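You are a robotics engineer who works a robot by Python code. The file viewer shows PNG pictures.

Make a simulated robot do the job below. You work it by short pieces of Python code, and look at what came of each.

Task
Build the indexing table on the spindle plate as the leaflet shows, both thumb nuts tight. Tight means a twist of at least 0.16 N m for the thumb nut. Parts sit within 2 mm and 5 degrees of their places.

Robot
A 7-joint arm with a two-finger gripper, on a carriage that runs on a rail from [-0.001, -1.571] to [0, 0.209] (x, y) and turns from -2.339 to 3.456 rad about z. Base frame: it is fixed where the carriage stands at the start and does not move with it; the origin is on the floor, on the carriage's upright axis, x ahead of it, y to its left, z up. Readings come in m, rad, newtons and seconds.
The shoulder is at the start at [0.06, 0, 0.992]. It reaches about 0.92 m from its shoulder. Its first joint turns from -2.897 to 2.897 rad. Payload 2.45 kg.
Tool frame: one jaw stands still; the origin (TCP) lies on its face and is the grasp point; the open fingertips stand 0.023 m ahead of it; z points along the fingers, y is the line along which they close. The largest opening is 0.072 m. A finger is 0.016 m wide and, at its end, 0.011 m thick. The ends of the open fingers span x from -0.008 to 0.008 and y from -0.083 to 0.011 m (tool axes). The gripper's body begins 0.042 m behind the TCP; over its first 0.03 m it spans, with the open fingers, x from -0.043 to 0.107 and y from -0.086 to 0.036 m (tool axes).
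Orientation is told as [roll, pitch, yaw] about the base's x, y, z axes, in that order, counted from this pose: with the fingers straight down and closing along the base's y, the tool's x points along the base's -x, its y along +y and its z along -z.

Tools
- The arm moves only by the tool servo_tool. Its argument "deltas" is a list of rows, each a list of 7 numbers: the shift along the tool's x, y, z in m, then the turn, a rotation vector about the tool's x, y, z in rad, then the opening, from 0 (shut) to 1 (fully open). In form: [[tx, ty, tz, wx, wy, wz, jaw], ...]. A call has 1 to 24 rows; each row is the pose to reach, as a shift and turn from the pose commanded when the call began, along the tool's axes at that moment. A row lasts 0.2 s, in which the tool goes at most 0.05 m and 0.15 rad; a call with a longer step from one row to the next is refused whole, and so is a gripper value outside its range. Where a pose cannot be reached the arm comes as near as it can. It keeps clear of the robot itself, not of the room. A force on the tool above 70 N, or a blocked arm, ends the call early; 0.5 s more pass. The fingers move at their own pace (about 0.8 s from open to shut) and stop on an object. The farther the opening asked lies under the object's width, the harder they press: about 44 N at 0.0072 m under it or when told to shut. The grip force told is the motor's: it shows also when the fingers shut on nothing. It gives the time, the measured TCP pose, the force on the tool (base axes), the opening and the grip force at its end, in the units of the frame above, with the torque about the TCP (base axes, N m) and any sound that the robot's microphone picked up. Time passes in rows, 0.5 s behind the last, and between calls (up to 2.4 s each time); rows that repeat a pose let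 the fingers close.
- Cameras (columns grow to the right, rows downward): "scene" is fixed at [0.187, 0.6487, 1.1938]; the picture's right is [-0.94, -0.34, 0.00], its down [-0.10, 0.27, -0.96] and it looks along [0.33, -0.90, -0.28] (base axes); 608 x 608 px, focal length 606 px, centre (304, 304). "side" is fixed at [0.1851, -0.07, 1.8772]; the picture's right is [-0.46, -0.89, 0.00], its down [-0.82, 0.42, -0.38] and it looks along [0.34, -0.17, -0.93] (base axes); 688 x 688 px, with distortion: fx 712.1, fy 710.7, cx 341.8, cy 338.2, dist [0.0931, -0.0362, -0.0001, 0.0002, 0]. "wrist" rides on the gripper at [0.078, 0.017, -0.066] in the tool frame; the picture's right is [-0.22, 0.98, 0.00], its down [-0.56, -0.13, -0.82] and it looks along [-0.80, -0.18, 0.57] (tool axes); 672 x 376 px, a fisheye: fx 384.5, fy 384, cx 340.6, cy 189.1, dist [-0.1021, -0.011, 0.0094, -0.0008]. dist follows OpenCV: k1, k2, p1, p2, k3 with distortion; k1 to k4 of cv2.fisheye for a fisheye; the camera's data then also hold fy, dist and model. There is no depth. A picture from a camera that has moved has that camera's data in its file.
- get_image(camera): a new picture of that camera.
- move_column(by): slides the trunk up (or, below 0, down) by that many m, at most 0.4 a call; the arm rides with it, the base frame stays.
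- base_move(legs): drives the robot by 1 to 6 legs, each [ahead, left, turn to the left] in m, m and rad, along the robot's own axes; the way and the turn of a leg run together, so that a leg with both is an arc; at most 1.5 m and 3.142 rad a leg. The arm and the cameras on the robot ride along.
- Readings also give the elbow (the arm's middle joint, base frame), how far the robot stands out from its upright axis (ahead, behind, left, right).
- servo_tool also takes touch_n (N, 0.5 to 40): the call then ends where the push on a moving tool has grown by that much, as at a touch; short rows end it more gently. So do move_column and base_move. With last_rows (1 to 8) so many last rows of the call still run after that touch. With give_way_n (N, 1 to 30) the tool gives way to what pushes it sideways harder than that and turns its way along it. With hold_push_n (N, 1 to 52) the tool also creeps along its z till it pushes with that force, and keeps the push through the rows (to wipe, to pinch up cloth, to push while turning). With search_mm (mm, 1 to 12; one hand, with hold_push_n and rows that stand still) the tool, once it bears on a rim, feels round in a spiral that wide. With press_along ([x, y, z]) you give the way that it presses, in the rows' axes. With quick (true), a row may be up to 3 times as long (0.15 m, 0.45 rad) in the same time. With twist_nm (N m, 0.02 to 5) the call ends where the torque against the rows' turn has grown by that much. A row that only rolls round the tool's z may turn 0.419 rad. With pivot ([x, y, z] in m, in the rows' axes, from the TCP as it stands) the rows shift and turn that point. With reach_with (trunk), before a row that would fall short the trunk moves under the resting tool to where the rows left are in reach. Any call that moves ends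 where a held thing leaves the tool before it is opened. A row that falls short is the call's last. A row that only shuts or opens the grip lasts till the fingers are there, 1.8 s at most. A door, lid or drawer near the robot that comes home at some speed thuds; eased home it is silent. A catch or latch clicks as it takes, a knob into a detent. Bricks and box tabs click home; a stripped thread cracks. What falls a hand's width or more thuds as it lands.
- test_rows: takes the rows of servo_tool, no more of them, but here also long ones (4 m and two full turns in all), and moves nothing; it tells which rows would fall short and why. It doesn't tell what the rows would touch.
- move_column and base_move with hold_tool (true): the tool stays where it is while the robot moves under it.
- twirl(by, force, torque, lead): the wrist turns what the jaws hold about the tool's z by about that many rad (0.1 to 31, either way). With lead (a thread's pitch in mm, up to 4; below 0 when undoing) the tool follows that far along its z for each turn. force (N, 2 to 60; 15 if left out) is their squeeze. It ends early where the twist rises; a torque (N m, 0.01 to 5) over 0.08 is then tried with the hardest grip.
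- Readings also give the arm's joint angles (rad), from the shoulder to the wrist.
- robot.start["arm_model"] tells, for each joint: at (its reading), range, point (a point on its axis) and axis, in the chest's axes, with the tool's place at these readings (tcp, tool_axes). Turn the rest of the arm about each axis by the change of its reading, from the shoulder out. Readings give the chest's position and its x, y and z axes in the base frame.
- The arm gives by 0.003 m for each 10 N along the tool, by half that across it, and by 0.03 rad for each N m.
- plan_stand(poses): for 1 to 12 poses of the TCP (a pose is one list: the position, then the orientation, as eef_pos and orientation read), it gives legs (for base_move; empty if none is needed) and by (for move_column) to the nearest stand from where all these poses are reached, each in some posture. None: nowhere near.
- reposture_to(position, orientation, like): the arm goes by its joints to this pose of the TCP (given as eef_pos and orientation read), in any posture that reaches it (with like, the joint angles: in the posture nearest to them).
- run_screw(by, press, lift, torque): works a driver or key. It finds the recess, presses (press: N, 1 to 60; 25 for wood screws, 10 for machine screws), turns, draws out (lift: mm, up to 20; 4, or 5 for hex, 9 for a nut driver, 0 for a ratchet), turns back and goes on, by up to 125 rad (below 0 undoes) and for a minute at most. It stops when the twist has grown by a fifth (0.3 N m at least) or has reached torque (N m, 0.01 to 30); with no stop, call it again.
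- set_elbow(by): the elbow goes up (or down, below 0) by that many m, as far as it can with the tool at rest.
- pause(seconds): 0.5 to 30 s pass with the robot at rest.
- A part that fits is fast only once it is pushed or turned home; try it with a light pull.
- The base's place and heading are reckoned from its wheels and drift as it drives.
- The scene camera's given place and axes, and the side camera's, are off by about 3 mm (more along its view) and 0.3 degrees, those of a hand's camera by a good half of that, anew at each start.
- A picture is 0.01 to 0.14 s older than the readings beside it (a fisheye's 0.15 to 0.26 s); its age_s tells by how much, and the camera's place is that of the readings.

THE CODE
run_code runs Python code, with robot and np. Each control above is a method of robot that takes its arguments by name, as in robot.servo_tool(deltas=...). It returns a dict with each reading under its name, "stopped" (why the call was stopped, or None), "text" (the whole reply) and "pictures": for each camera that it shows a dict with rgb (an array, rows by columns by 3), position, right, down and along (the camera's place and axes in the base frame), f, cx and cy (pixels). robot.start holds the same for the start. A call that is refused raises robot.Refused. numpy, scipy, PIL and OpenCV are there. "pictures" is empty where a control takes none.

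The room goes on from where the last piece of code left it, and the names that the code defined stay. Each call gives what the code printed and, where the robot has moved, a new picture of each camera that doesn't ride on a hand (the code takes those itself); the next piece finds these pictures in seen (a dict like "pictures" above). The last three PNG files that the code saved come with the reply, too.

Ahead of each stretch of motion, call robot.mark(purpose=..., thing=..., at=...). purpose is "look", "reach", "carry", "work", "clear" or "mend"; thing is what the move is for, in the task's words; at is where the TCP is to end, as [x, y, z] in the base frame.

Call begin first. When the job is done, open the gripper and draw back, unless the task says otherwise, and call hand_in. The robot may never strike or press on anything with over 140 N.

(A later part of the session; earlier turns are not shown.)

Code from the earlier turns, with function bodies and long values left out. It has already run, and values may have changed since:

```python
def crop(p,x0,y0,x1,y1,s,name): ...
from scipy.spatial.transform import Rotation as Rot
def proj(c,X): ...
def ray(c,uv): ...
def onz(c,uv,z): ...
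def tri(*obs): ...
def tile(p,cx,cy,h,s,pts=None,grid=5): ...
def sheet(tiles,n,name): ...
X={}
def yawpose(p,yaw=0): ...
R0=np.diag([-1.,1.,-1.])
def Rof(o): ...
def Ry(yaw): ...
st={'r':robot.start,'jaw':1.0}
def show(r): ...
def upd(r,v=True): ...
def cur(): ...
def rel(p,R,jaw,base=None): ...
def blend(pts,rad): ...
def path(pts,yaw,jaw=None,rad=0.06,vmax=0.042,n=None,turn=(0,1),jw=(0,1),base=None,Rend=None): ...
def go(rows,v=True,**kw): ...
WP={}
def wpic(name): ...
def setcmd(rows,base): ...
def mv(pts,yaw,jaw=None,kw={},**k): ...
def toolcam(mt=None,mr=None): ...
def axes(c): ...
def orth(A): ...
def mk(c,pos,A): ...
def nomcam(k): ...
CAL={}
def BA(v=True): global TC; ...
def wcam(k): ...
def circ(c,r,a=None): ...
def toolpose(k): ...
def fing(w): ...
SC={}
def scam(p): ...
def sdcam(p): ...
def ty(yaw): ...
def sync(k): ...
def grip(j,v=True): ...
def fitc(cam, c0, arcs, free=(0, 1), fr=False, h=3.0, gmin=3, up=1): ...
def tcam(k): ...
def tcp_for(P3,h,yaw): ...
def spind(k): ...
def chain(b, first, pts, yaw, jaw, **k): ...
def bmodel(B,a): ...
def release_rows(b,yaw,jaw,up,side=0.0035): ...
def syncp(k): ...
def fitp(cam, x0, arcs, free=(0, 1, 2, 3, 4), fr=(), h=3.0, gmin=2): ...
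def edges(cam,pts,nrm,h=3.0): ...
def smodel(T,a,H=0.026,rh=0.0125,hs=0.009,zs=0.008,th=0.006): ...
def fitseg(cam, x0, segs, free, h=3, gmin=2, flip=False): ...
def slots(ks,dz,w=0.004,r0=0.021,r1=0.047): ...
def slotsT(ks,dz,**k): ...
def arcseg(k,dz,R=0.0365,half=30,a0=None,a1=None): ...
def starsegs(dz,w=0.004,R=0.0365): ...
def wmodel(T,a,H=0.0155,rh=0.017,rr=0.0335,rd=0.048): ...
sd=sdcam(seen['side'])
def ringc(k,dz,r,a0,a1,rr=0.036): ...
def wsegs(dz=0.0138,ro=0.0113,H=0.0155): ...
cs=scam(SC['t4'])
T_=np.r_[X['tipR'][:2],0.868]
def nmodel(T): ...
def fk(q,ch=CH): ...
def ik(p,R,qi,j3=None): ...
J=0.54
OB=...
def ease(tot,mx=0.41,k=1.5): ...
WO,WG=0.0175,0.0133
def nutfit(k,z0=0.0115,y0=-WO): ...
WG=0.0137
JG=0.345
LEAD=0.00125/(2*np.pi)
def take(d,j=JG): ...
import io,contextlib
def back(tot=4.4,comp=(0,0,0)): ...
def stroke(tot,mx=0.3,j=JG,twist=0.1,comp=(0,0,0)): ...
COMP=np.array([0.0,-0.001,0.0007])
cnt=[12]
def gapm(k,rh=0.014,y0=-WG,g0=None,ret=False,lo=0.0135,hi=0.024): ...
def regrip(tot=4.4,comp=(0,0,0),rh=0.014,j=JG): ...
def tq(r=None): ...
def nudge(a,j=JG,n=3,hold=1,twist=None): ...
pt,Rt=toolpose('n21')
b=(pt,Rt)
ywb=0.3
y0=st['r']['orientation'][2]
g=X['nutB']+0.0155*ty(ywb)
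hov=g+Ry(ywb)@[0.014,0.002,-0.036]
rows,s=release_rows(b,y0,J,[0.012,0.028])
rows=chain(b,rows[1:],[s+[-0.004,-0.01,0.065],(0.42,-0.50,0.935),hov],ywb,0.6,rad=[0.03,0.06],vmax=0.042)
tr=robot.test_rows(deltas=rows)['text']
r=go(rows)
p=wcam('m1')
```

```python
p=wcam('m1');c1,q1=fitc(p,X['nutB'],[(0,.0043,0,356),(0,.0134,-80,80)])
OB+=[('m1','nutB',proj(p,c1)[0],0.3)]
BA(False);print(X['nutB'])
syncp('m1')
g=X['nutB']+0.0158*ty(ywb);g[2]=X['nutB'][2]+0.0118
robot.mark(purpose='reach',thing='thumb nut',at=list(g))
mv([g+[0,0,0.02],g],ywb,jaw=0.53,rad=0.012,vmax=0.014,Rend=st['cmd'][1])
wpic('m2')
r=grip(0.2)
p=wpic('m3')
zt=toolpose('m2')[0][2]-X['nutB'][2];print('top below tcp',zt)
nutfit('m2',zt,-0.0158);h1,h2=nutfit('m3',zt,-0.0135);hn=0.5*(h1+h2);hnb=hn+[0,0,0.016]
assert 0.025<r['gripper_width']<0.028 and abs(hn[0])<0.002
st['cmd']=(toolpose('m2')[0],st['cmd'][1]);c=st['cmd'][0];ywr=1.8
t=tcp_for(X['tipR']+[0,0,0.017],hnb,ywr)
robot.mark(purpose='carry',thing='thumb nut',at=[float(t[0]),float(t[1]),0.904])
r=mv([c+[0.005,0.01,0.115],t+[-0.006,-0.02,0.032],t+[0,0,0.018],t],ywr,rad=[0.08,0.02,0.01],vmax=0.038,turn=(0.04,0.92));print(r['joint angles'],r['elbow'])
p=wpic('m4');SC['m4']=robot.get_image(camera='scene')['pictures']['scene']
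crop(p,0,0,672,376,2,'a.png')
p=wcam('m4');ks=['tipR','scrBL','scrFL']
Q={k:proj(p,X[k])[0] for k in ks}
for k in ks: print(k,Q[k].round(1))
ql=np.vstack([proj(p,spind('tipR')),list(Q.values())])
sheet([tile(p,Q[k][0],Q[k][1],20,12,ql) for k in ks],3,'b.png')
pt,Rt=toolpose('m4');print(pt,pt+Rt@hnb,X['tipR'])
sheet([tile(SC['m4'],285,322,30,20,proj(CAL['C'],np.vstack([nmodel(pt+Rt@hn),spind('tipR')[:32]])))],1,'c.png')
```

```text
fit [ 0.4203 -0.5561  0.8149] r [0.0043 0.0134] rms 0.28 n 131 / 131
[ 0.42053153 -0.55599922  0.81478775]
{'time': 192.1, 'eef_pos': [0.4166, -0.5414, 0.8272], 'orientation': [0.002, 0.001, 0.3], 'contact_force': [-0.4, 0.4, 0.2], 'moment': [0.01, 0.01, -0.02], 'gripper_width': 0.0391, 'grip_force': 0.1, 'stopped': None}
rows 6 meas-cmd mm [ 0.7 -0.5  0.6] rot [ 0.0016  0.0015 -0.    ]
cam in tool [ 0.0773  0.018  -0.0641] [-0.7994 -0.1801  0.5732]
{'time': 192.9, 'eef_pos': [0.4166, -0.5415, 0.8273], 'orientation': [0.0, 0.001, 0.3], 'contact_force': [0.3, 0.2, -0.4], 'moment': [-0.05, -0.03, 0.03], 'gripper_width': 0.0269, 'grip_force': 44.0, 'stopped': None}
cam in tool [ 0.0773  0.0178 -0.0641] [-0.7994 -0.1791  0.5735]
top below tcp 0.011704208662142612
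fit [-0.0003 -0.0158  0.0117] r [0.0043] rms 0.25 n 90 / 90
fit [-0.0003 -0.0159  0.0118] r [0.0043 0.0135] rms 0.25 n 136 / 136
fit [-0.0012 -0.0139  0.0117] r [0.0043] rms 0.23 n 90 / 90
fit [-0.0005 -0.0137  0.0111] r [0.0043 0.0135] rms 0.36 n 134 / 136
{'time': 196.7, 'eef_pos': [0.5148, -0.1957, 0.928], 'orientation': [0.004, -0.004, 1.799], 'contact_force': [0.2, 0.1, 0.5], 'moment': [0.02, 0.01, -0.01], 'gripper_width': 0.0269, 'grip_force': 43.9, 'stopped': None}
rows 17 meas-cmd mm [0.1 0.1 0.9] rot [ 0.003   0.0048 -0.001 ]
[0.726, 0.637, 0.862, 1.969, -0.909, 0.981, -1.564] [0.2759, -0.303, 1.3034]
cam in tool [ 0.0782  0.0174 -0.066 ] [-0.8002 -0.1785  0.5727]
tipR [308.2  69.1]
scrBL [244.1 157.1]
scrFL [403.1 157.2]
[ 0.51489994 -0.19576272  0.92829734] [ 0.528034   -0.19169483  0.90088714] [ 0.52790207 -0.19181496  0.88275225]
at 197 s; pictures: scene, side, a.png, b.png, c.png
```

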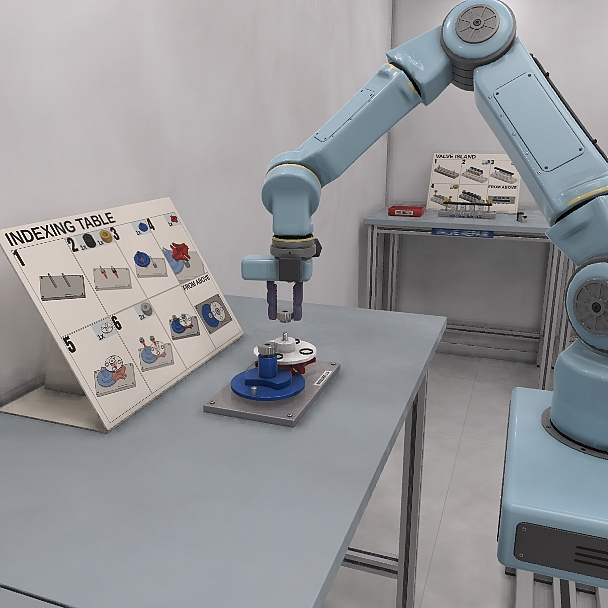

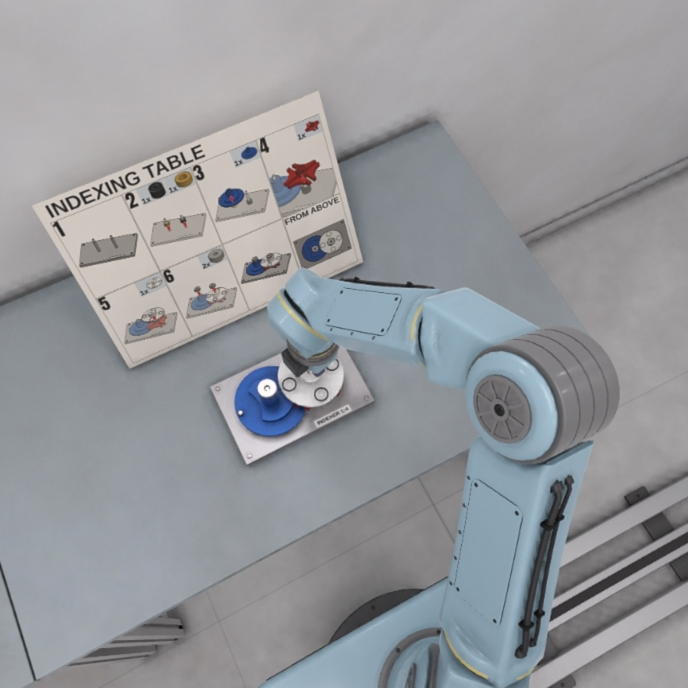

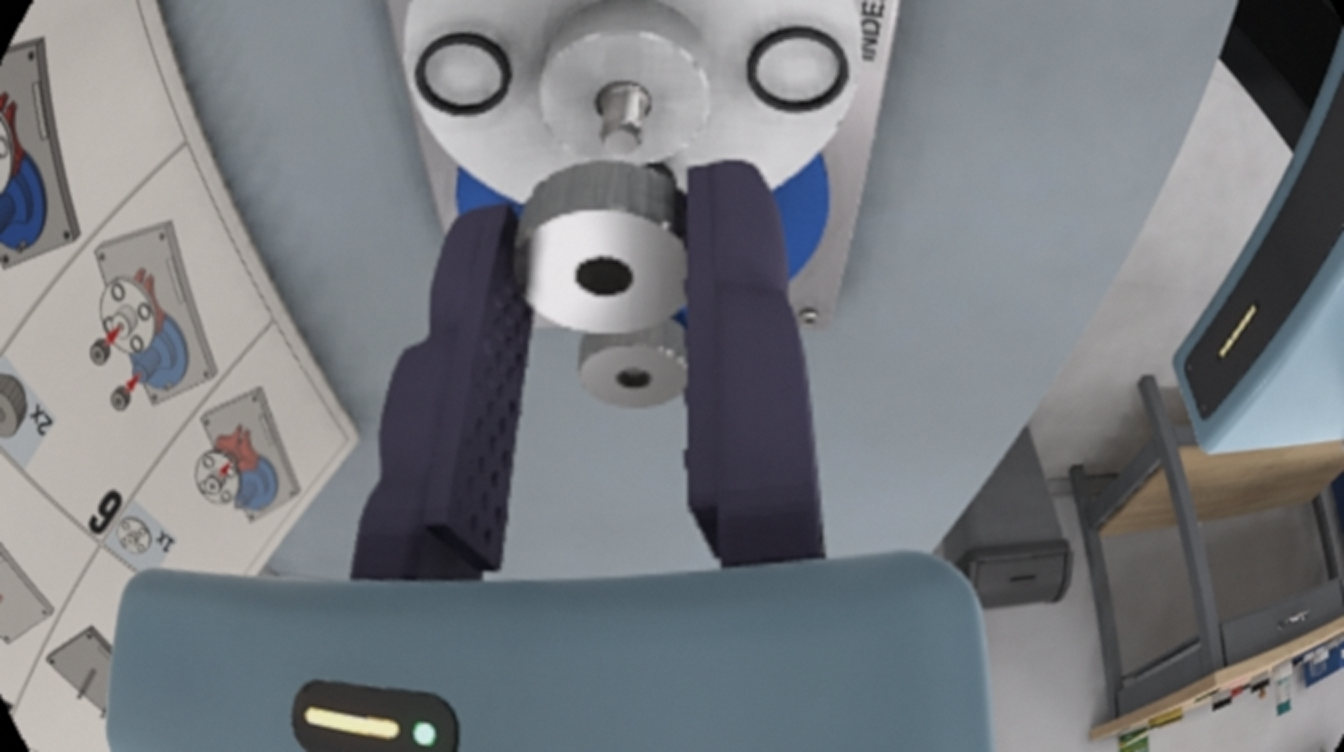

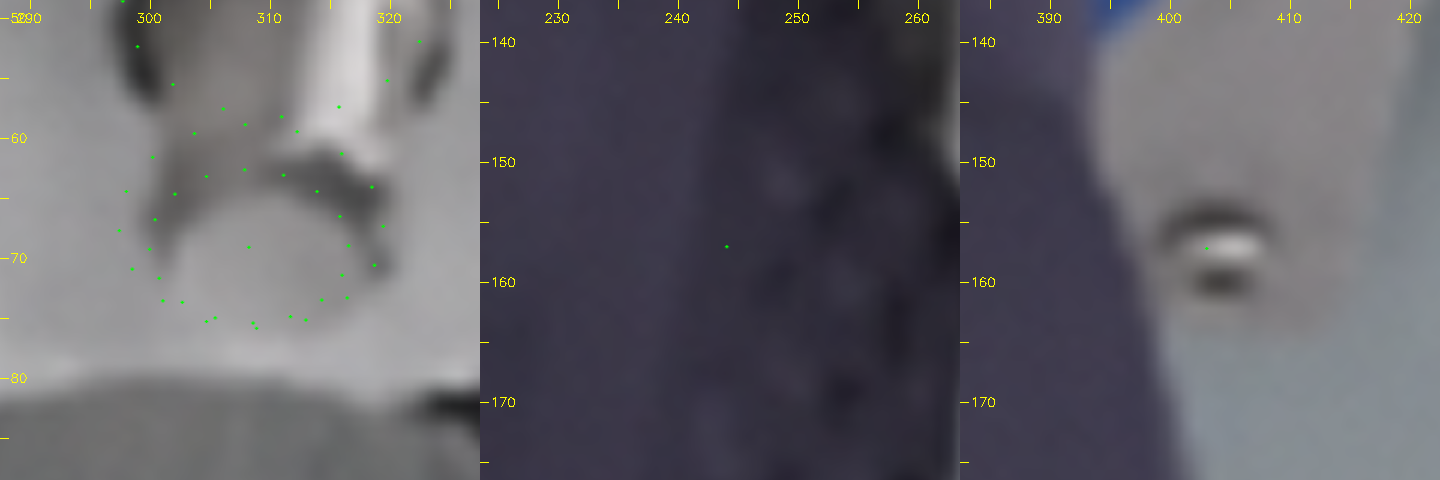

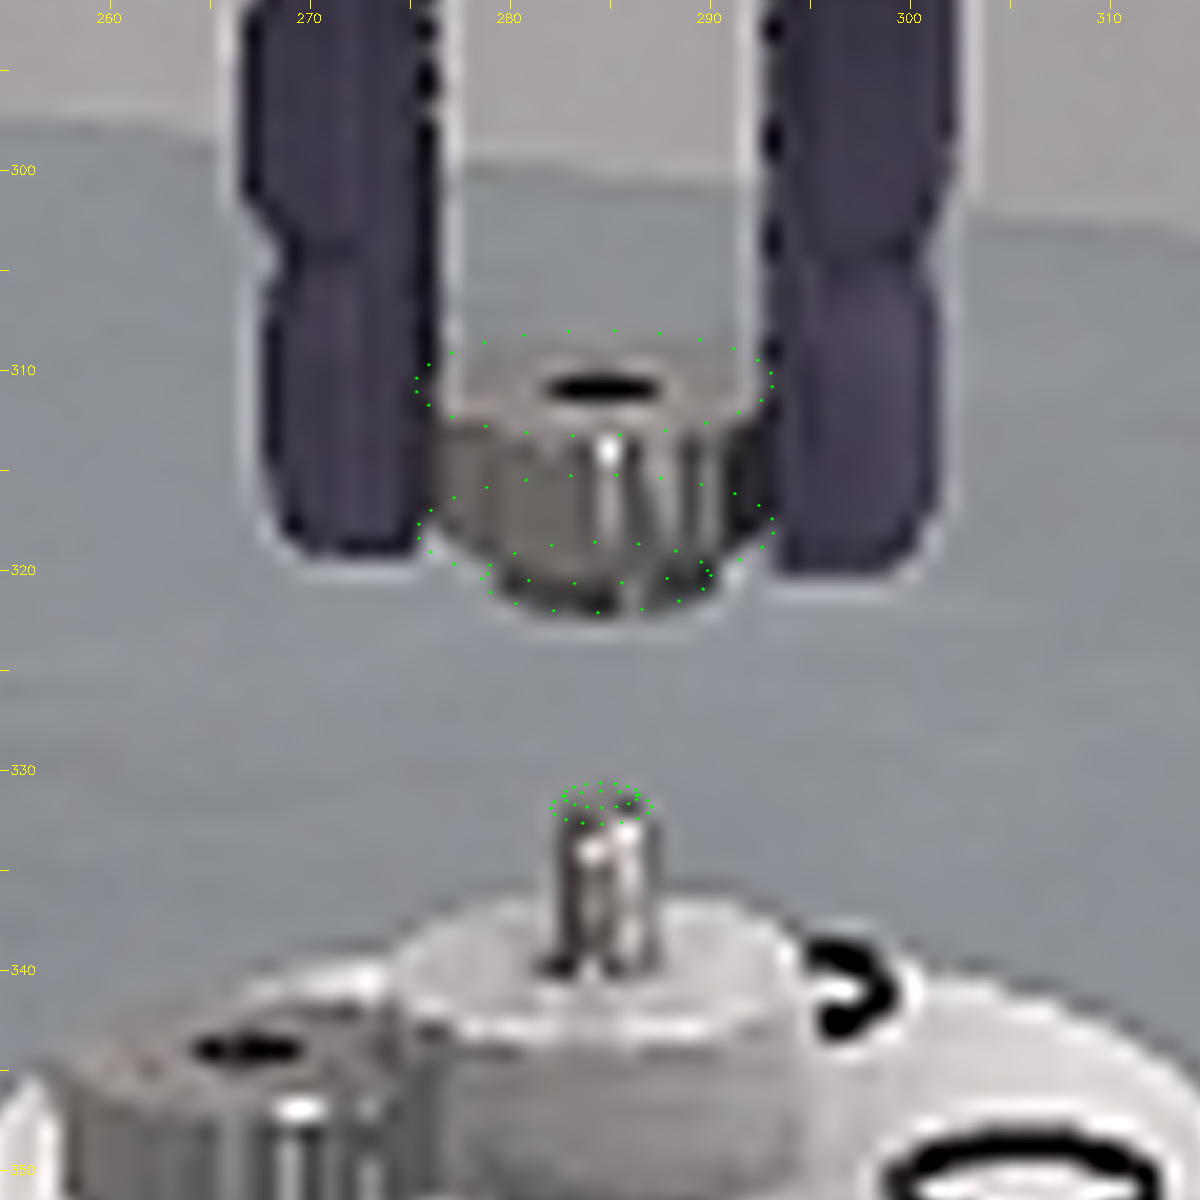

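```python
OB+=[('m4','tipR',(309.8,71.2),.5),('m4','scrFL',(404.2,158.3),.8)]
BA(False)
h1,h2=nutfit('m4',0.0114,-0.0137);hn=0.5*(h1+h2);hnb=hn+[0,0,0.016]
pt,Rt=toolpose('m4');bb=pt+Rt@hnb;print(pt,Rot.from_matrix(Rt@R0.T).as_euler('xyz'),bb,X['tipR'])
d=X['tipR']-bb;d[2]=0;print(d)
assert np.linalg.norm(d)<0.002
st['cmd']=(pt,st['cmd'][1])
e=pt+d;e[2]=pt[2]-(bb[2]-X['tipR'][2])-0.013
r=mv([pt+d-[0,0,0.006],e],0,rad=0.003,vmax=0.003,Rend=Rot.from_rotvec([-0.002,-0.003,0]).as_matrix()@st['cmd'][1],kw=dict(touch_n=4))
print(r['text'])
p=wpic('m5');SC['m5']=robot.get_image(camera='scene')['pictures']['scene']
pt,Rt=toolpose('m5');print(pt,pt+Rt@hnb,X['tipR'])
sheet([gapm('m5',rh=0.017,ret=True),tile(SC['m5'],285,338,24,10,proj(CAL['C'],nmodel(np.r_[X['tipR'][:2],0.891])))],2,'c.png')
```

```text
fit [-0.0007 -0.0136  0.0114] r [0.0043] rms 0.23 n 90 / 90
fit [-0.0007 -0.0136  0.0113] r [0.0043 0.0135] rms 0.28 n 129 / 136
[ 0.51527107 -0.19616205  0.92794692] [ 0.00232892 -0.00370136  1.80000331] [ 0.52825978 -0.1923244   0.90056056] [ 0.52775681 -0.1917338   0.88278125]
[-0.00050297  0.00059061  0.        ]
{'time': 199.8, 'eef_pos': [0.515, -0.195, 0.9027], 'orientation': [0.004, -0.004, 1.799], 'contact_force': [0.0, -0.1, 0.1], 'moment': [0.01, 0.0, 0.02], 'gripper_width': 0.0269, 'grip_force': 44.6, 'stopped': "stopped in row 13: the force on the tool changed by as much as was asked; the commanded pose now lies on the row's line, as far along as the tool got"}
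rows 15 meas-cmd mm [0.2 0.6 5.5] rot [ 0.005   0.0078 -0.001 ]
time: 199.8
eef_pos: [0.515, -0.195, 0.9027]
orientation: [0.004, -0.004, 1.799]
contact_force: [0.0, -0.1, 0.1]
moment: [0.01, 0.0, 0.02]
gripper_width: 0.0269
grip_force: 44.6
joint angles: [0.695, 0.675, 0.82, 1.99, -0.939, 0.916, -1.503]
elbow: [0.2882, -0.3038, 1.2921]
joints allow a turn about the tool's z of: [6.283, -1.571]
trunk travel left (down, up): [-0.475, 0.115]
robot x, y, heading: [-0.0016, -0.1506, 0.002]
stands out: [0.596, 0.228, 0.568, 1.632]
chest position: [0.0002, -0.1499, 0.9915]
chest axes: [[1.0, 0.0, 0.0], [0.0, 1.0, 0.0], [0.0, 0.0, 1.0]]
stopped in row 13: the force on the tool changed by as much as was asked; the commanded pose now lies on the row's line, as far along as the tool got
cam in tool [ 0.0779  0.0178 -0.0641] [-0.7989 -0.1786  0.5744]
[ 0.51487101 -0.19503055  0.9019638 ] [ 0.5278645  -0.19121188  0.87457706] [ 0.52775681 -0.1917338   0.88278125]
m5 nut [-0.0008 -0.0136  0.0115] nut top over hub top mm 20.4
at 200 s; pictures: scene, side, c.png
```

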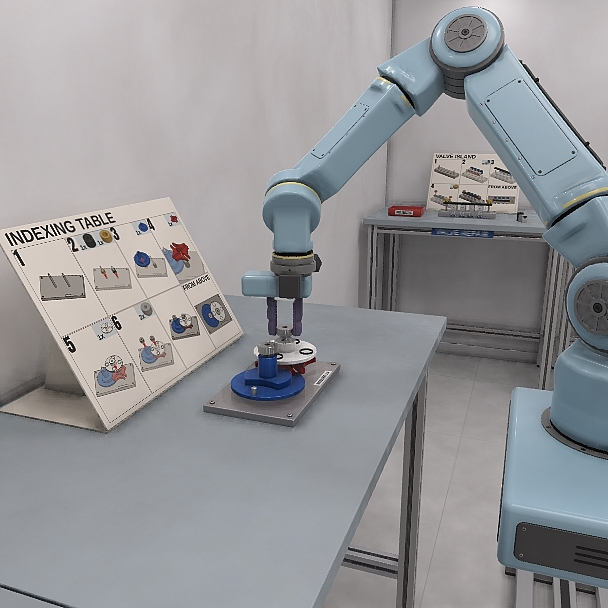

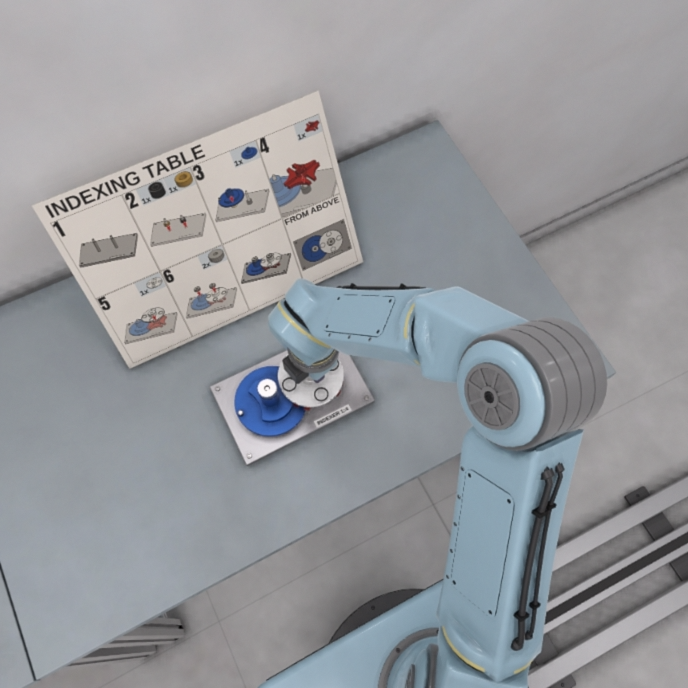

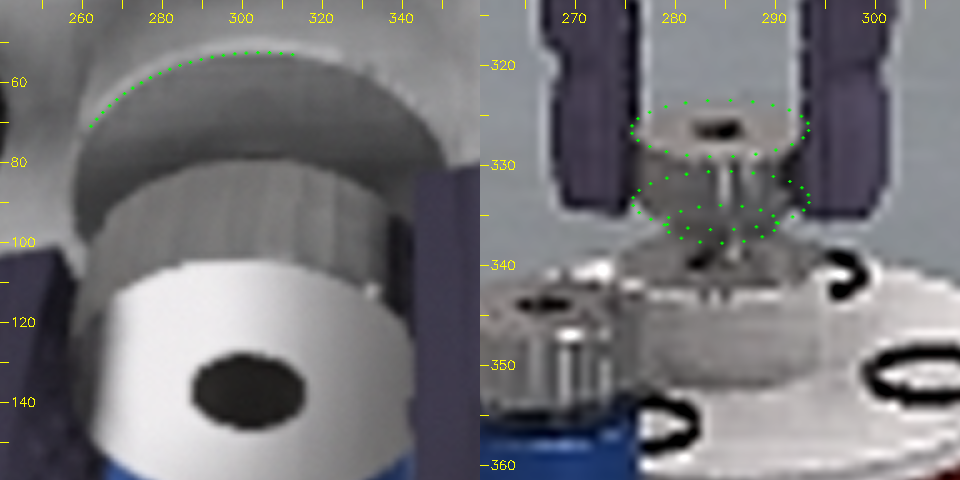

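```python
robot.mark(purpose='work',thing='thumb nut',at=[0.5278,-0.1917,0.897])
an=ease(4.4,0.3,2);Rc=Ry(1.8);cv=Rc.T@(COMP*0.5)
rows=[[float(cv[0]*a/4.4),float(cv[1]*a/4.4),float(0.0005+a*LEAD+cv[2]*a/4.4),0,0,float(a),0.2] for a in an]
r=go(rows,pivot=[-0.0007,-0.0136,0],quick=True,twist_nm=0.25);print(r['joint angles'],r['elbow'],tq())
p=wpic('m6');sheet([gapm('m6',rh=0.017,ret=True),tile(robot.get_image(camera='scene')['pictures']['scene'],285,338,24,10,proj(CAL['C'],nmodel(np.r_[X['tipR'][:2],0.891])))],2,'c.png')
```

```text
{'time': 203.5, 'eef_pos': [0.5344, -0.2033, 0.9019], 'orientation': [0.002, 0.002, -2.606], 'contact_force': [0.3, 1.7, -0.5], 'moment': [0.02, 0.0, -0.01], 'gripper_width': 0.0269, 'grip_force': 43.6, 'stopped': None}
[-0.08, 0.574, -0.26, 1.918, 0.019, 0.785, 2.086] [0.3106, -0.1394, 1.3123] 0.005
cam in tool [ 0.0805  0.0183 -0.0647] [-0.8    -0.1783  0.5729]
m6 nut [-0.0005 -0.0135  0.0114] nut top over hub top mm 20.3
at 203 s; pictures: scene, side, c.png
```

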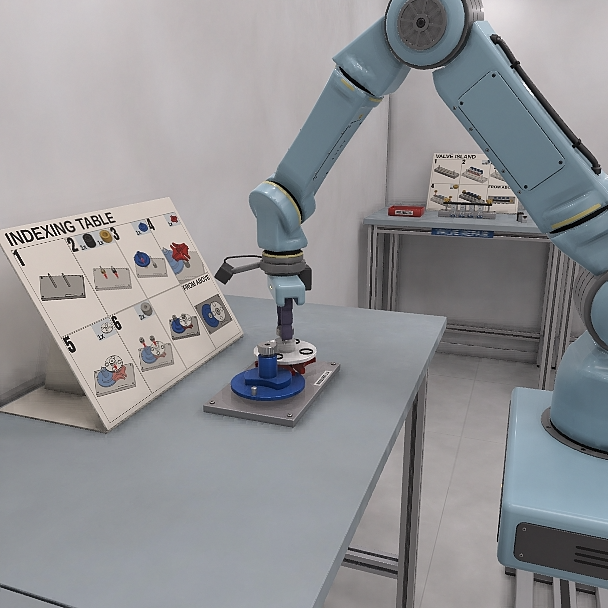

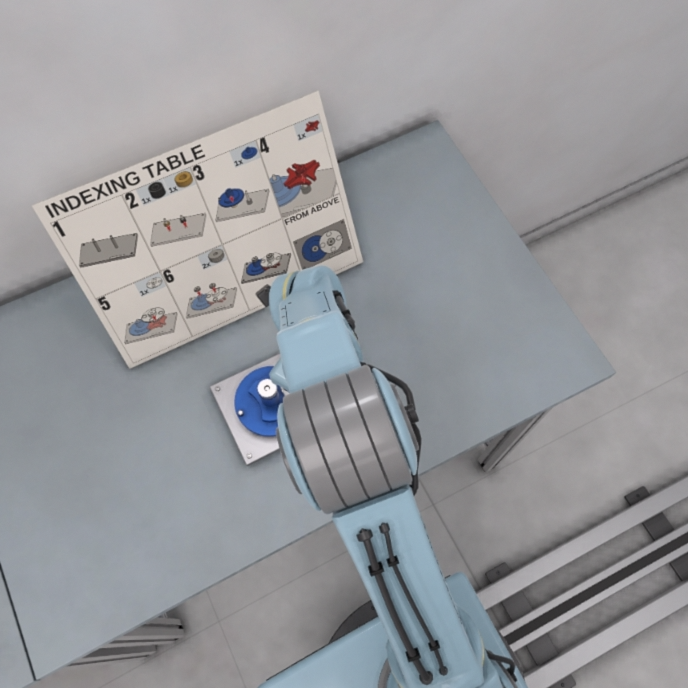

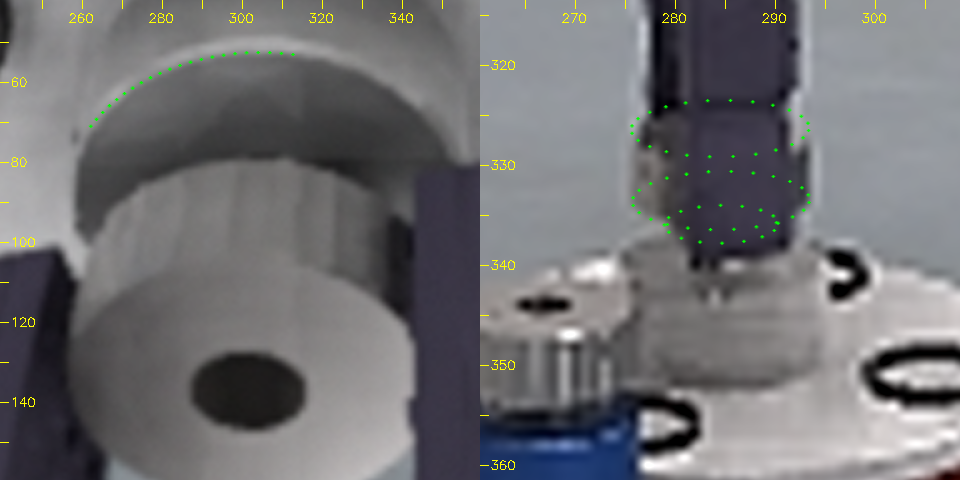

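```python
def regrip(tot=4.4,comp=(0,0,0),rh=0.017,j=JG):
    r=back(tot,comp);assert r['stopped'] is None,r['text']
    k='n%d'%cnt[0];cnt[0]+=1;wpic(k);h_,g_=gapm(k,y0=-WO,rh=rh)
    with contextlib.redirect_stdout(io.StringIO()): h1,_=fitc(tcam(k),[0,-WO,0.0115],[(0,.0043,0,356)],h=8)
    h_=0.5*(h_+h1);d=h_-[0,-WG-0.0002,0.0115];print('shift',d.round(4));assert np.abs(d-[0,-0.0038,0]).max()<0.003
    r=take(d,j);return g_
cnt[0]=30
g_=regrip(comp=-COMP*0.5)
an=ease(4.4,0.3,2);Rc=Ry(1.8);cv=Rc.T@(COMP*[1,0.5,0])
rows=[[float(cv[0]*a/4.4),float(cv[1]*a/4.4),float(0.0007+a*LEAD),0,0,float(a),JG] for a in an]
r=go(rows,pivot=[0,-WG,0],quick=True,twist_nm=0.2);print(r['joint angles'],r['elbow'],tq())
p=wpic('m7');sheet([gapm('m5',rh=0.017,ret=True),gapm('n30',y0=-WO,rh=0.017,ret=True),gapm('m7',rh=0.017,ret=True)],3,'c.png')
```

```text
cam in tool [ 0.0769  0.0168 -0.0663] [-0.7986 -0.1783  0.5748]
n30 nut [-0.0004 -0.0184  0.0125] nut top over hub top mm 19.8
shift [ 0.0001 -0.0043  0.0005]
{'time': 208.6, 'eef_pos': [0.5143, -0.1946, 0.9007], 'orientation': [0.001, 0.001, 1.8], 'contact_force': [-0.8, -0.9, -0.9], 'moment': [-0.02, 0.0, -0.01], 'gripper_width': 0.0267, 'grip_force': 9.6, 'stopped': None}
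{'time': 212.3, 'eef_pos': [0.5349, -0.204, 0.9002], 'orientation': [-0.002, 0.0, -2.6], 'contact_force': [-4.2, 0.6, 0.3], 'moment': [0.04, 0.07, 0.09], 'gripper_width': 0.0267, 'grip_force': 13.2, 'stopped': None}
[-0.08, 0.578, -0.264, 1.916, 0.024, 0.789, 2.075] [0.3113, -0.1409, 1.3108] 0.045
cam in tool [ 0.078   0.0172 -0.0646] [-0.7995 -0.1809  0.5729]
m5 nut [-0.0008 -0.0136  0.0115] nut top over hub top mm 20.4
n30 nut [-0.0004 -0.0184  0.0125] nut top over hub top mm 19.8
m7 nut [-0.0001 -0.0137  0.0112] nut top over hub top mm 19.4
at 212 s; pictures: scene, side, c.png
```

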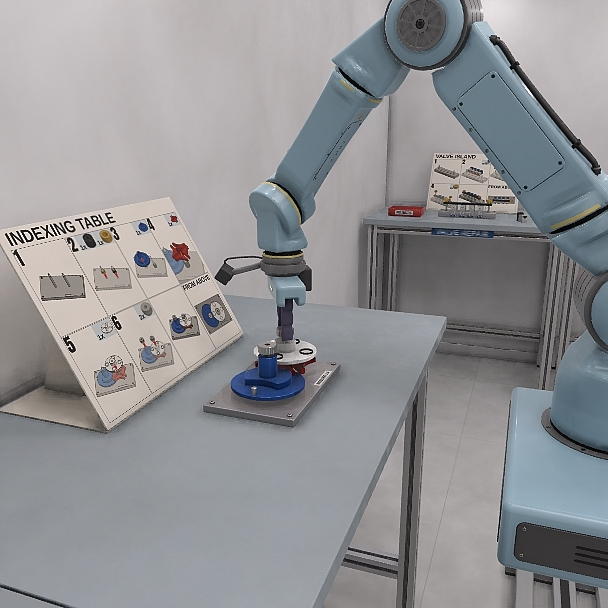

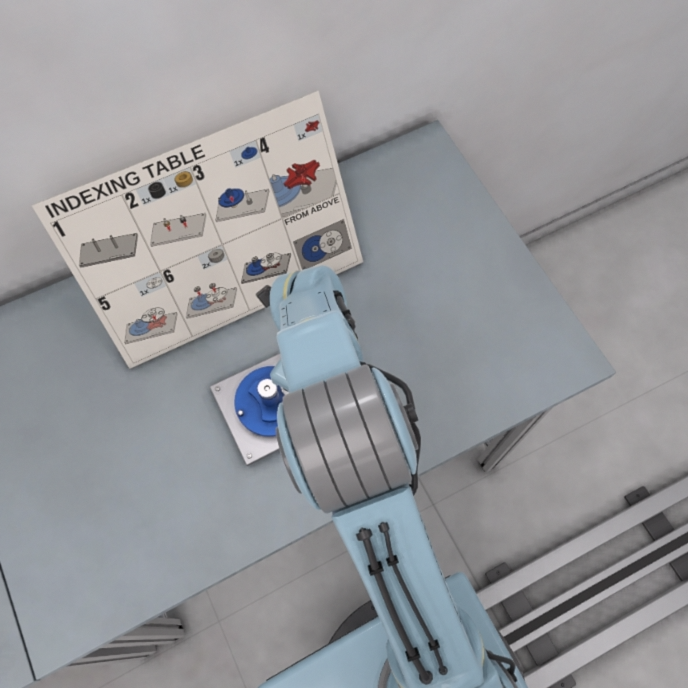

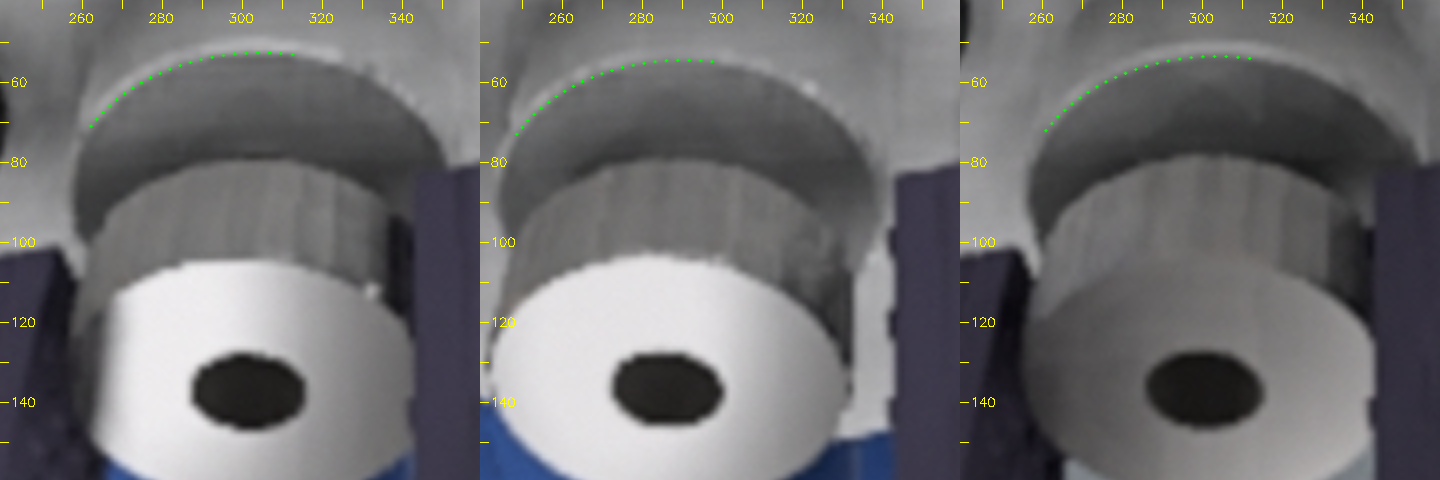

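```python
prev=np.array([0,-0.0005,0]);COMP=np.array([-0.0006,-0.0005,0.0])
for i in range(3):
    g_=regrip(comp=-prev);prev=COMP
    r=stroke(4.4,comp=COMP,twist=0.2);print('axis torque',tq())
    if r['stopped']: print(r['text']);break
p=wpic('m8');sheet([gapm('m8',rh=0.017,ret=True),tile(robot.get_image(camera='scene')['pictures']['scene'],285,338,24,10,proj(CAL['C'],nmodel(np.r_[X['tipR'][:2],0.8855])))],2,'c.png')
```

```text
cam in tool [ 0.0769  0.0173 -0.065 ] [-0.8    -0.1771  0.5733]
n31 nut [-0.0008 -0.0172  0.0113] nut top over hub top mm 18.8
shift [-0.0009 -0.0033 -0.0001]
{'time': 217.6, 'eef_pos': [0.514, -0.1933, 0.9001], 'orientation': [0.0, 0.003, 1.801], 'contact_force': [-0.9, 0.1, -0.2], 'moment': [0.02, -0.01, -0.01], 'gripper_width': 0.0268, 'grip_force': 11.0, 'stopped': None}
{'time': 222.6, 'eef_pos': [0.5337, -0.2038, 0.8991], 'orientation': [0.003, -0.001, -2.606], 'contact_force': [0.7, -2.5, 1.0], 'moment': [0.01, 0.01, 0.04], 'gripper_width': 0.0268, 'grip_force': 11.0, 'stopped': None}
[-0.07, 0.576, -0.246, 1.923, 0.01, 0.775, 2.1] [0.3118, -0.1404, 1.3134]
axis torque 0.031
cam in tool [ 0.077   0.0182 -0.0652] [-0.7993 -0.1789  0.5738]
n32 nut [ 0.0008 -0.0173  0.0101] nut top over hub top mm 17.8
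shift [ 0.0001 -0.0037 -0.0007]
{'time': 228.1, 'eef_pos': [0.5144, -0.1943, 0.898], 'orientation': [0.002, -0.001, 1.8], 'contact_force': [1.0, 0.0, 0.5], 'moment': [-0.01, 0.01, 0.02], 'gripper_width': 0.0273, 'grip_force': 13.5, 'stopped': None}
{'time': 233.0, 'eef_pos': [0.5346, -0.2027, 0.8977], 'orientation': [0.004, 0.003, -2.601], 'contact_force': [2.8, -3.2, 0.2], 'moment': [-0.07, -0.03, 0.04], 'gripper_width': 0.0269, 'grip_force': 11.5, 'stopped': None}
[-0.077, 0.578, -0.255, 1.927, 0.024, 0.764, 2.089] [0.3132, -0.1419, 1.3136]
axis torque 0.05
cam in tool [ 0.0765  0.0167 -0.0647] [-0.7989 -0.1786  0.5744]
n33 nut [ 0.001  -0.0181  0.0105] nut top over hub top mm 16.9
shift [ 0.0005 -0.0044 -0.0005]
{'time': 238.3, 'eef_pos': [0.514, -0.1942, 0.8987], 'orientation': [0.003, 0.003, 1.803], 'contact_force': [-0.4, -0.4, 0.0], 'moment': [0.05, 0.03, -0.01], 'gripper_width': 0.0267, 'grip_force': 12.3, 'stopped': None}
{'time': 242.7, 'eef_pos': [0.5343, -0.2051, 0.8975], 'orientation': [0.004, -0.003, -2.603], 'contact_force': [-1.7, -1.2, 0.2], 'moment': [-0.04, 0.03, 0.05], 'gripper_width': 0.0267, 'grip_force': 11.7, 'stopped': None}
[-0.065, 0.578, -0.241, 1.923, 0.005, 0.771, 2.101] [0.3099, -0.1407, 1.3124]
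axis torque 0.022
cam in tool [ 0.0787  0.0148 -0.0648] [-0.8003 -0.1788  0.5724]
m8 nut [ 0.0007 -0.0136  0.0109] nut top over hub top mm 16.6
at 243 s; pictures: scene, side, c.png
```

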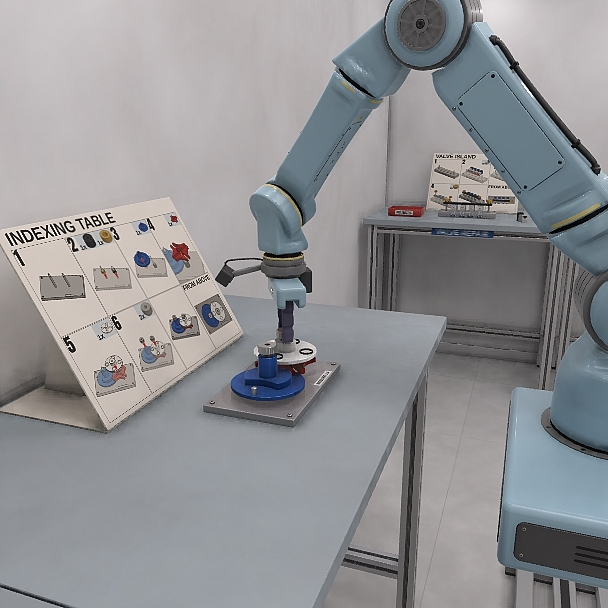

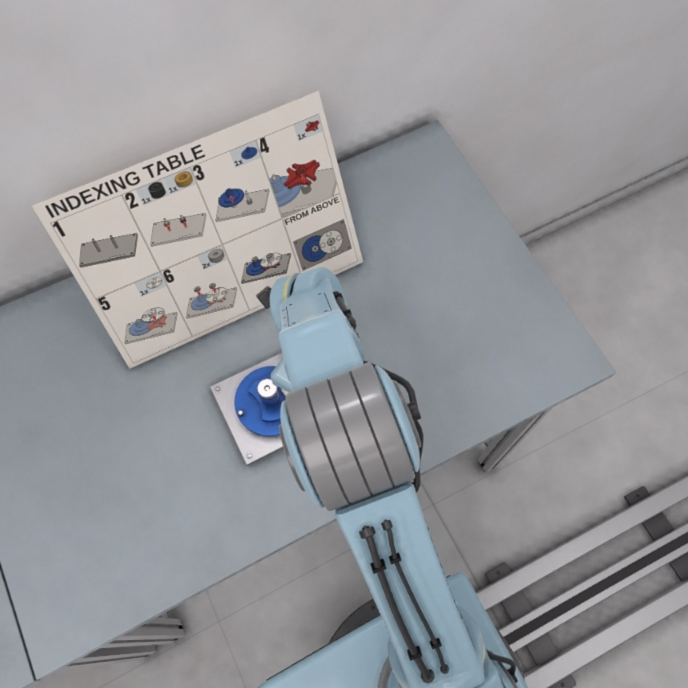

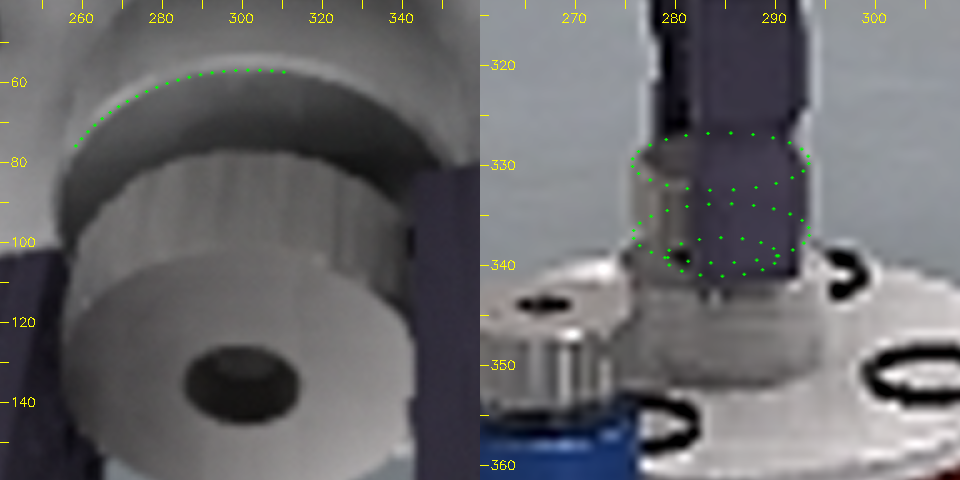

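```python
g_=regrip(comp=-prev)
r=stroke(4.4,mx=0.21,comp=COMP,twist=0.14)
print(r['text'],'torque on axis',tq())
p=wpic('m9');sheet([gapm('m9',rh=0.017,ret=True),tile(robot.get_image(camera='scene')['pictures']['scene'],285,338,24,10,proj(CAL['C'],nmodel(np.r_[X['tipR'][:2],0.8855])))],2,'c.png')
```

```text
cam in tool [ 0.0773  0.0172 -0.0645] [-0.7997 -0.1778  0.5735]
n34 nut [ 0.0007 -0.0176  0.0106] nut top over hub top mm 15.9
shift [ 0.0002 -0.0039 -0.0005]
{'time': 248.3, 'eef_pos': [0.5136, -0.195, 0.8983], 'orientation': [0.005, 0.0, 1.799], 'contact_force': [0.6, -0.1, 0.8], 'moment': [0.03, -0.04, 0.02], 'gripper_width': 0.0271, 'grip_force': 12.5, 'stopped': None}
{'time': 252.3, 'eef_pos': [0.5408, -0.1877, 0.8981], 'orientation': [-0.001, 0.001, -1.354], 'contact_force': [-1.2, -0.3, 0.4], 'moment': [0.05, 0.0, -0.07], 'gripper_width': 0.027, 'grip_force': 11.3, 'stopped': 'stopped in row 17: the torque grew by the amount asked; the commanded pose is now the measured one'}
[0.148, 0.579, 0.091, 1.902, -0.279, 0.773, 1.143] [0.3133, -0.1822, 1.3097]
time: 252.3
eef_pos: [0.5408, -0.1877, 0.8981]
orientation: [-0.001, 0.001, -1.354]
contact_force: [-1.2, -0.3, 0.4]
moment: [0.05, 0.0, -0.07]
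gripper_width: 0.027
grip_force: 11.3
joint angles: [0.148, 0.579, 0.091, 1.902, -0.279, 0.773, 1.143]
elbow: [0.3133, -0.1822, 1.3097]
joints allow a turn about the tool's z of: [4.014, -4.712]
trunk travel left (down, up): [-0.475, 0.115]
robot x, y, heading: [-0.0016, -0.1506, 0.002]
stands out: [0.594, 0.228, 0.568, 1.632]
chest position: [-0.0006, -0.149, 0.9926]
chest axes: [[1.0, 0.0, 0.0001], [0.0, 1.0, -0.0001], [-0.0001, 0.0001, 1.0]]
stopped in row 17: the torque grew by the amount asked; the commanded pose is now the measured one torque on axis -0.07
cam in tool [ 0.0769  0.0174 -0.0637] [-0.7985 -0.1795  0.5746]
m9 nut [-0.0006 -0.0138  0.0114] nut top over hub top mm 15.6
at 252 s; pictures: scene, side, c.png
```

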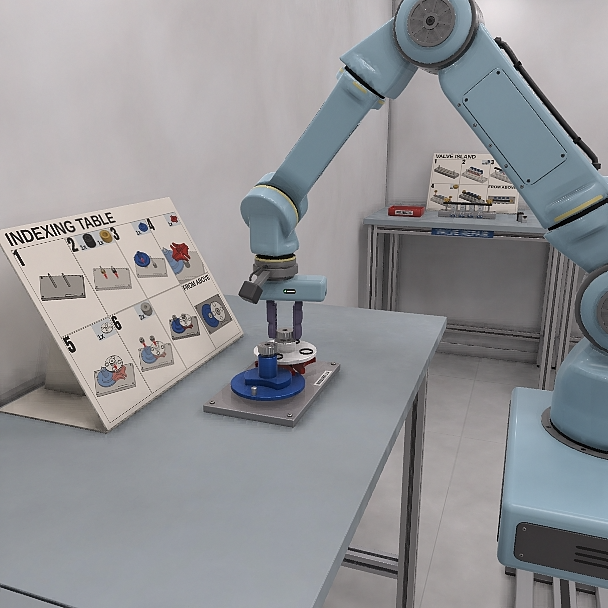

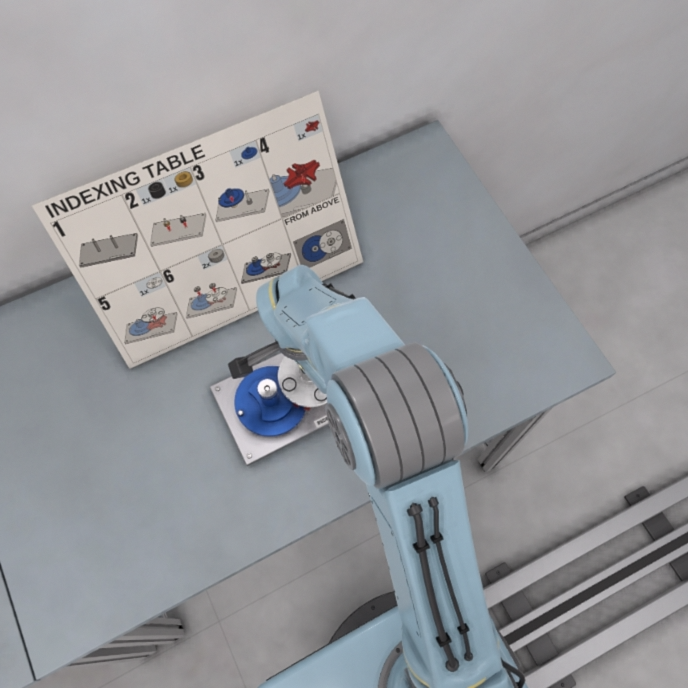

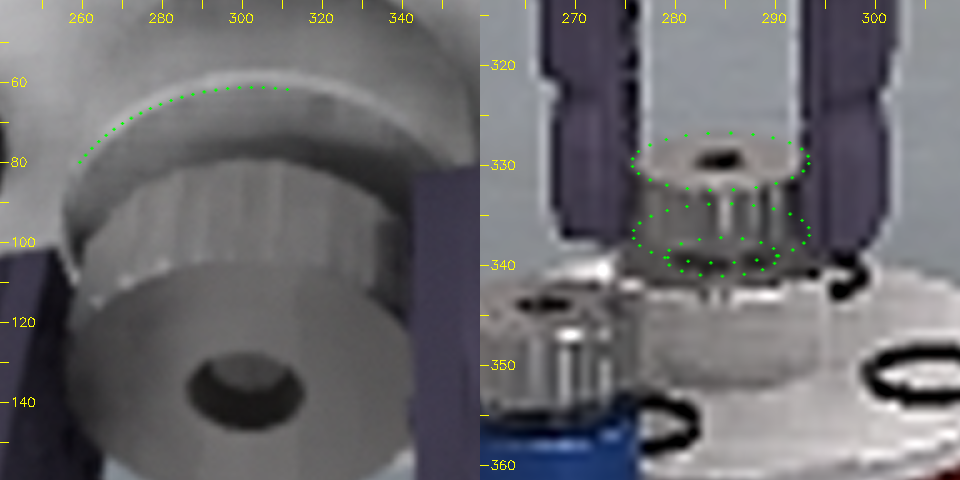

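```python
r=nudge(0.09,j=0.331,n=4,hold=2);print(r['text']);wpic('m10')
if tq()<0.23:
    r=nudge(0.035,j=0.331,n=3,hold=2);print(r['text']);wpic('m11')
sheet([tile(WP[k],300,110,60,4,grid=10) for k in('m9','m10','m11') if k in WP],3,'b.png')
```

```text
{'time': 253.5, 'eef_pos': [0.5413, -0.1895, 0.8972], 'orientation': [-0.001, 0.002, -1.429], 'contact_force': [-0.8, 0.5, -1.1], 'moment': [0.01, 0.02, 0.24], 'gripper_width': 0.027, 'grip_force': 16.4, 'stopped': None}
   torque on axis 0.242 []
time: 253.5
eef_pos: [0.5413, -0.1895, 0.8972]
orientation: [-0.001, 0.002, -1.429]
contact_force: [-0.8, 0.5, -1.1]
mean force: [-0.22, 0.12, -0.16]
moment: [0.01, 0.02, 0.24]
gripper_width: 0.027
grip_force: 16.4
joint angles: [0.134, 0.578, 0.068, 1.902, -0.26, 0.773, 1.197]
elbow: [0.3131, -0.1827, 1.3122]
joints allow a turn about the tool's z of: [4.014, -4.887]
trunk travel left (down, up): [-0.475, 0.115]
robot x, y, heading: [-0.0016, -0.1506, 0.002]
stands out: [0.594, 0.228, 0.568, 1.632]
chest position: [-0.0006, -0.1491, 0.9926]
chest axes: [[1.0, 0.0, 0.0], [0.0, 1.0, 0.0], [0.0, 0.0, 1.0]]
cam in tool [ 0.0782  0.0173 -0.0649] [-0.7995 -0.1798  0.5732]
at 254 s; pictures: scene, side, b.png
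```

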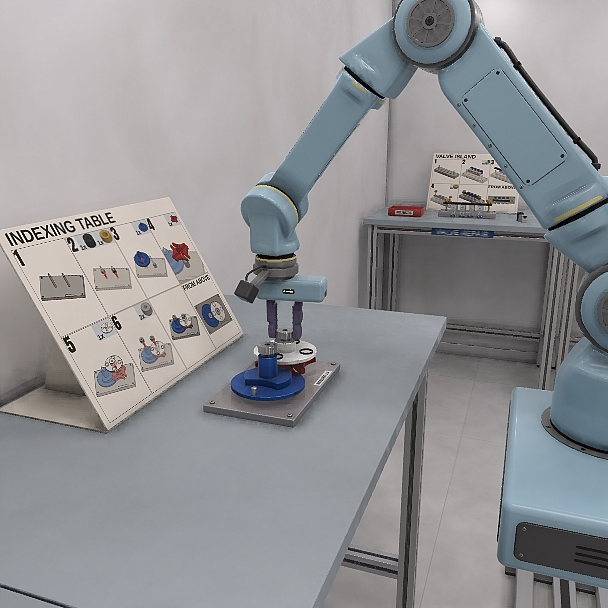

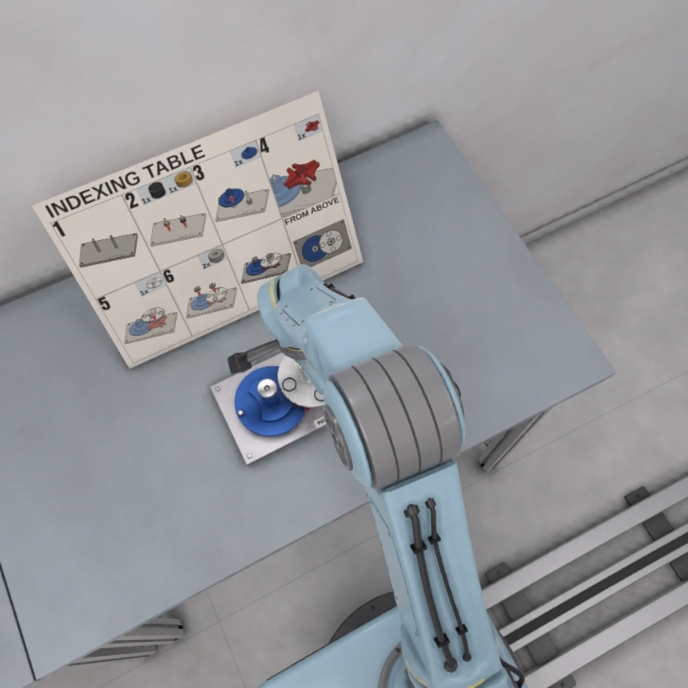

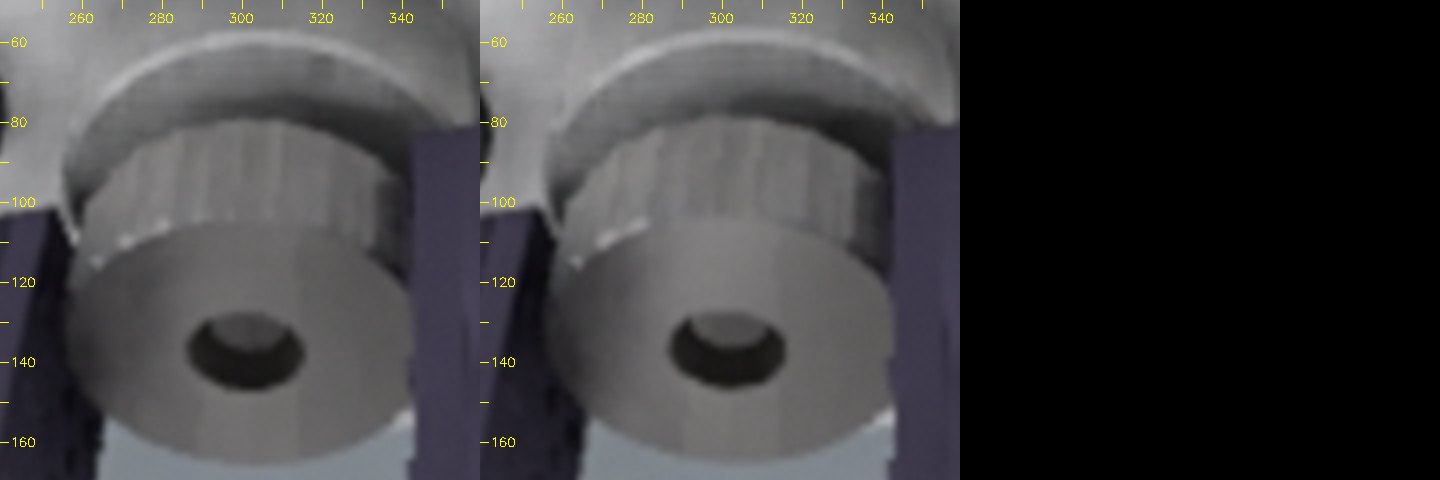

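```python
r=nudge(0.02,j=0.331,n=2,hold=1);T2=tq()
assert 0.2<T2<0.4,T2
robot.mark(purpose='clear',thing='thumb nut',at=[0.40,-0.33,1.02])
r=go([[0,0,0,0,0,0,J]]);wpic('m12')
pt,Rt=toolpose('m12');b=(pt,Rt);y0=st['r']['orientation'][2]
rows,s=release_rows(b,y0,J,[0.012,0.028])
rows=chain(b,rows[1:],[s+[-0.005,-0.005,0.085],(0.40,-0.33,1.02)],-0.6,1.0,rad=[0.04],vmax=0.04,turn=(0.15,1),jw=(0.1,0.8))
print(len(rows));tr=robot.test_rows(deltas=rows)['text'];print(tr)
assert 'every row' in tr
r=go(rows);print(r['text'])
cs=scam(robot.get_image(camera='scene')['pictures']['scene']);sd=sdcam(robot.get_image(camera='side')['pictures']['side'])
T_=np.r_[X['tipR'][:2],0.8685]
m=np.vstack([nmodel(np.r_[X['tipL'][:2],0.8855]),nmodel(np.r_[X['tipR'][:2],0.8855])])
sheet([tile(cs,275,365,50,13)],1,'a.png')
m2=np.vstack([wmodel(T_,0,H=0.0145,rr=0.036,rd=0.05),[X['tipL']*[1,1,0]+[0,0.0495,0.836]]])
sheet([tile(sd,290,392,70,9,proj(sd,m2),grid=10)],1,'b.png')
p=wpic('end');crop(p,0,0,672,376,2,'c.png')
```

```text
{'time': 254.2, 'eef_pos': [0.5415, -0.1898, 0.8972], 'orientation': [-0.002, 0.003, -1.452], 'contact_force': [-4.6, 0.6, 0.6], 'moment': [-0.03, 0.05, 0.17], 'gripper_width': 0.027, 'grip_force': 16.9, 'stopped': None}
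   torque on axis 0.185 []
Traceback (most recent call last):
  File "code79", line 3, in <module>
    assert 0.2<T2<0.4,T2
           ^^^^^^^^^^
AssertionError: 0.185
at 254 s; pictures: scene, side
```

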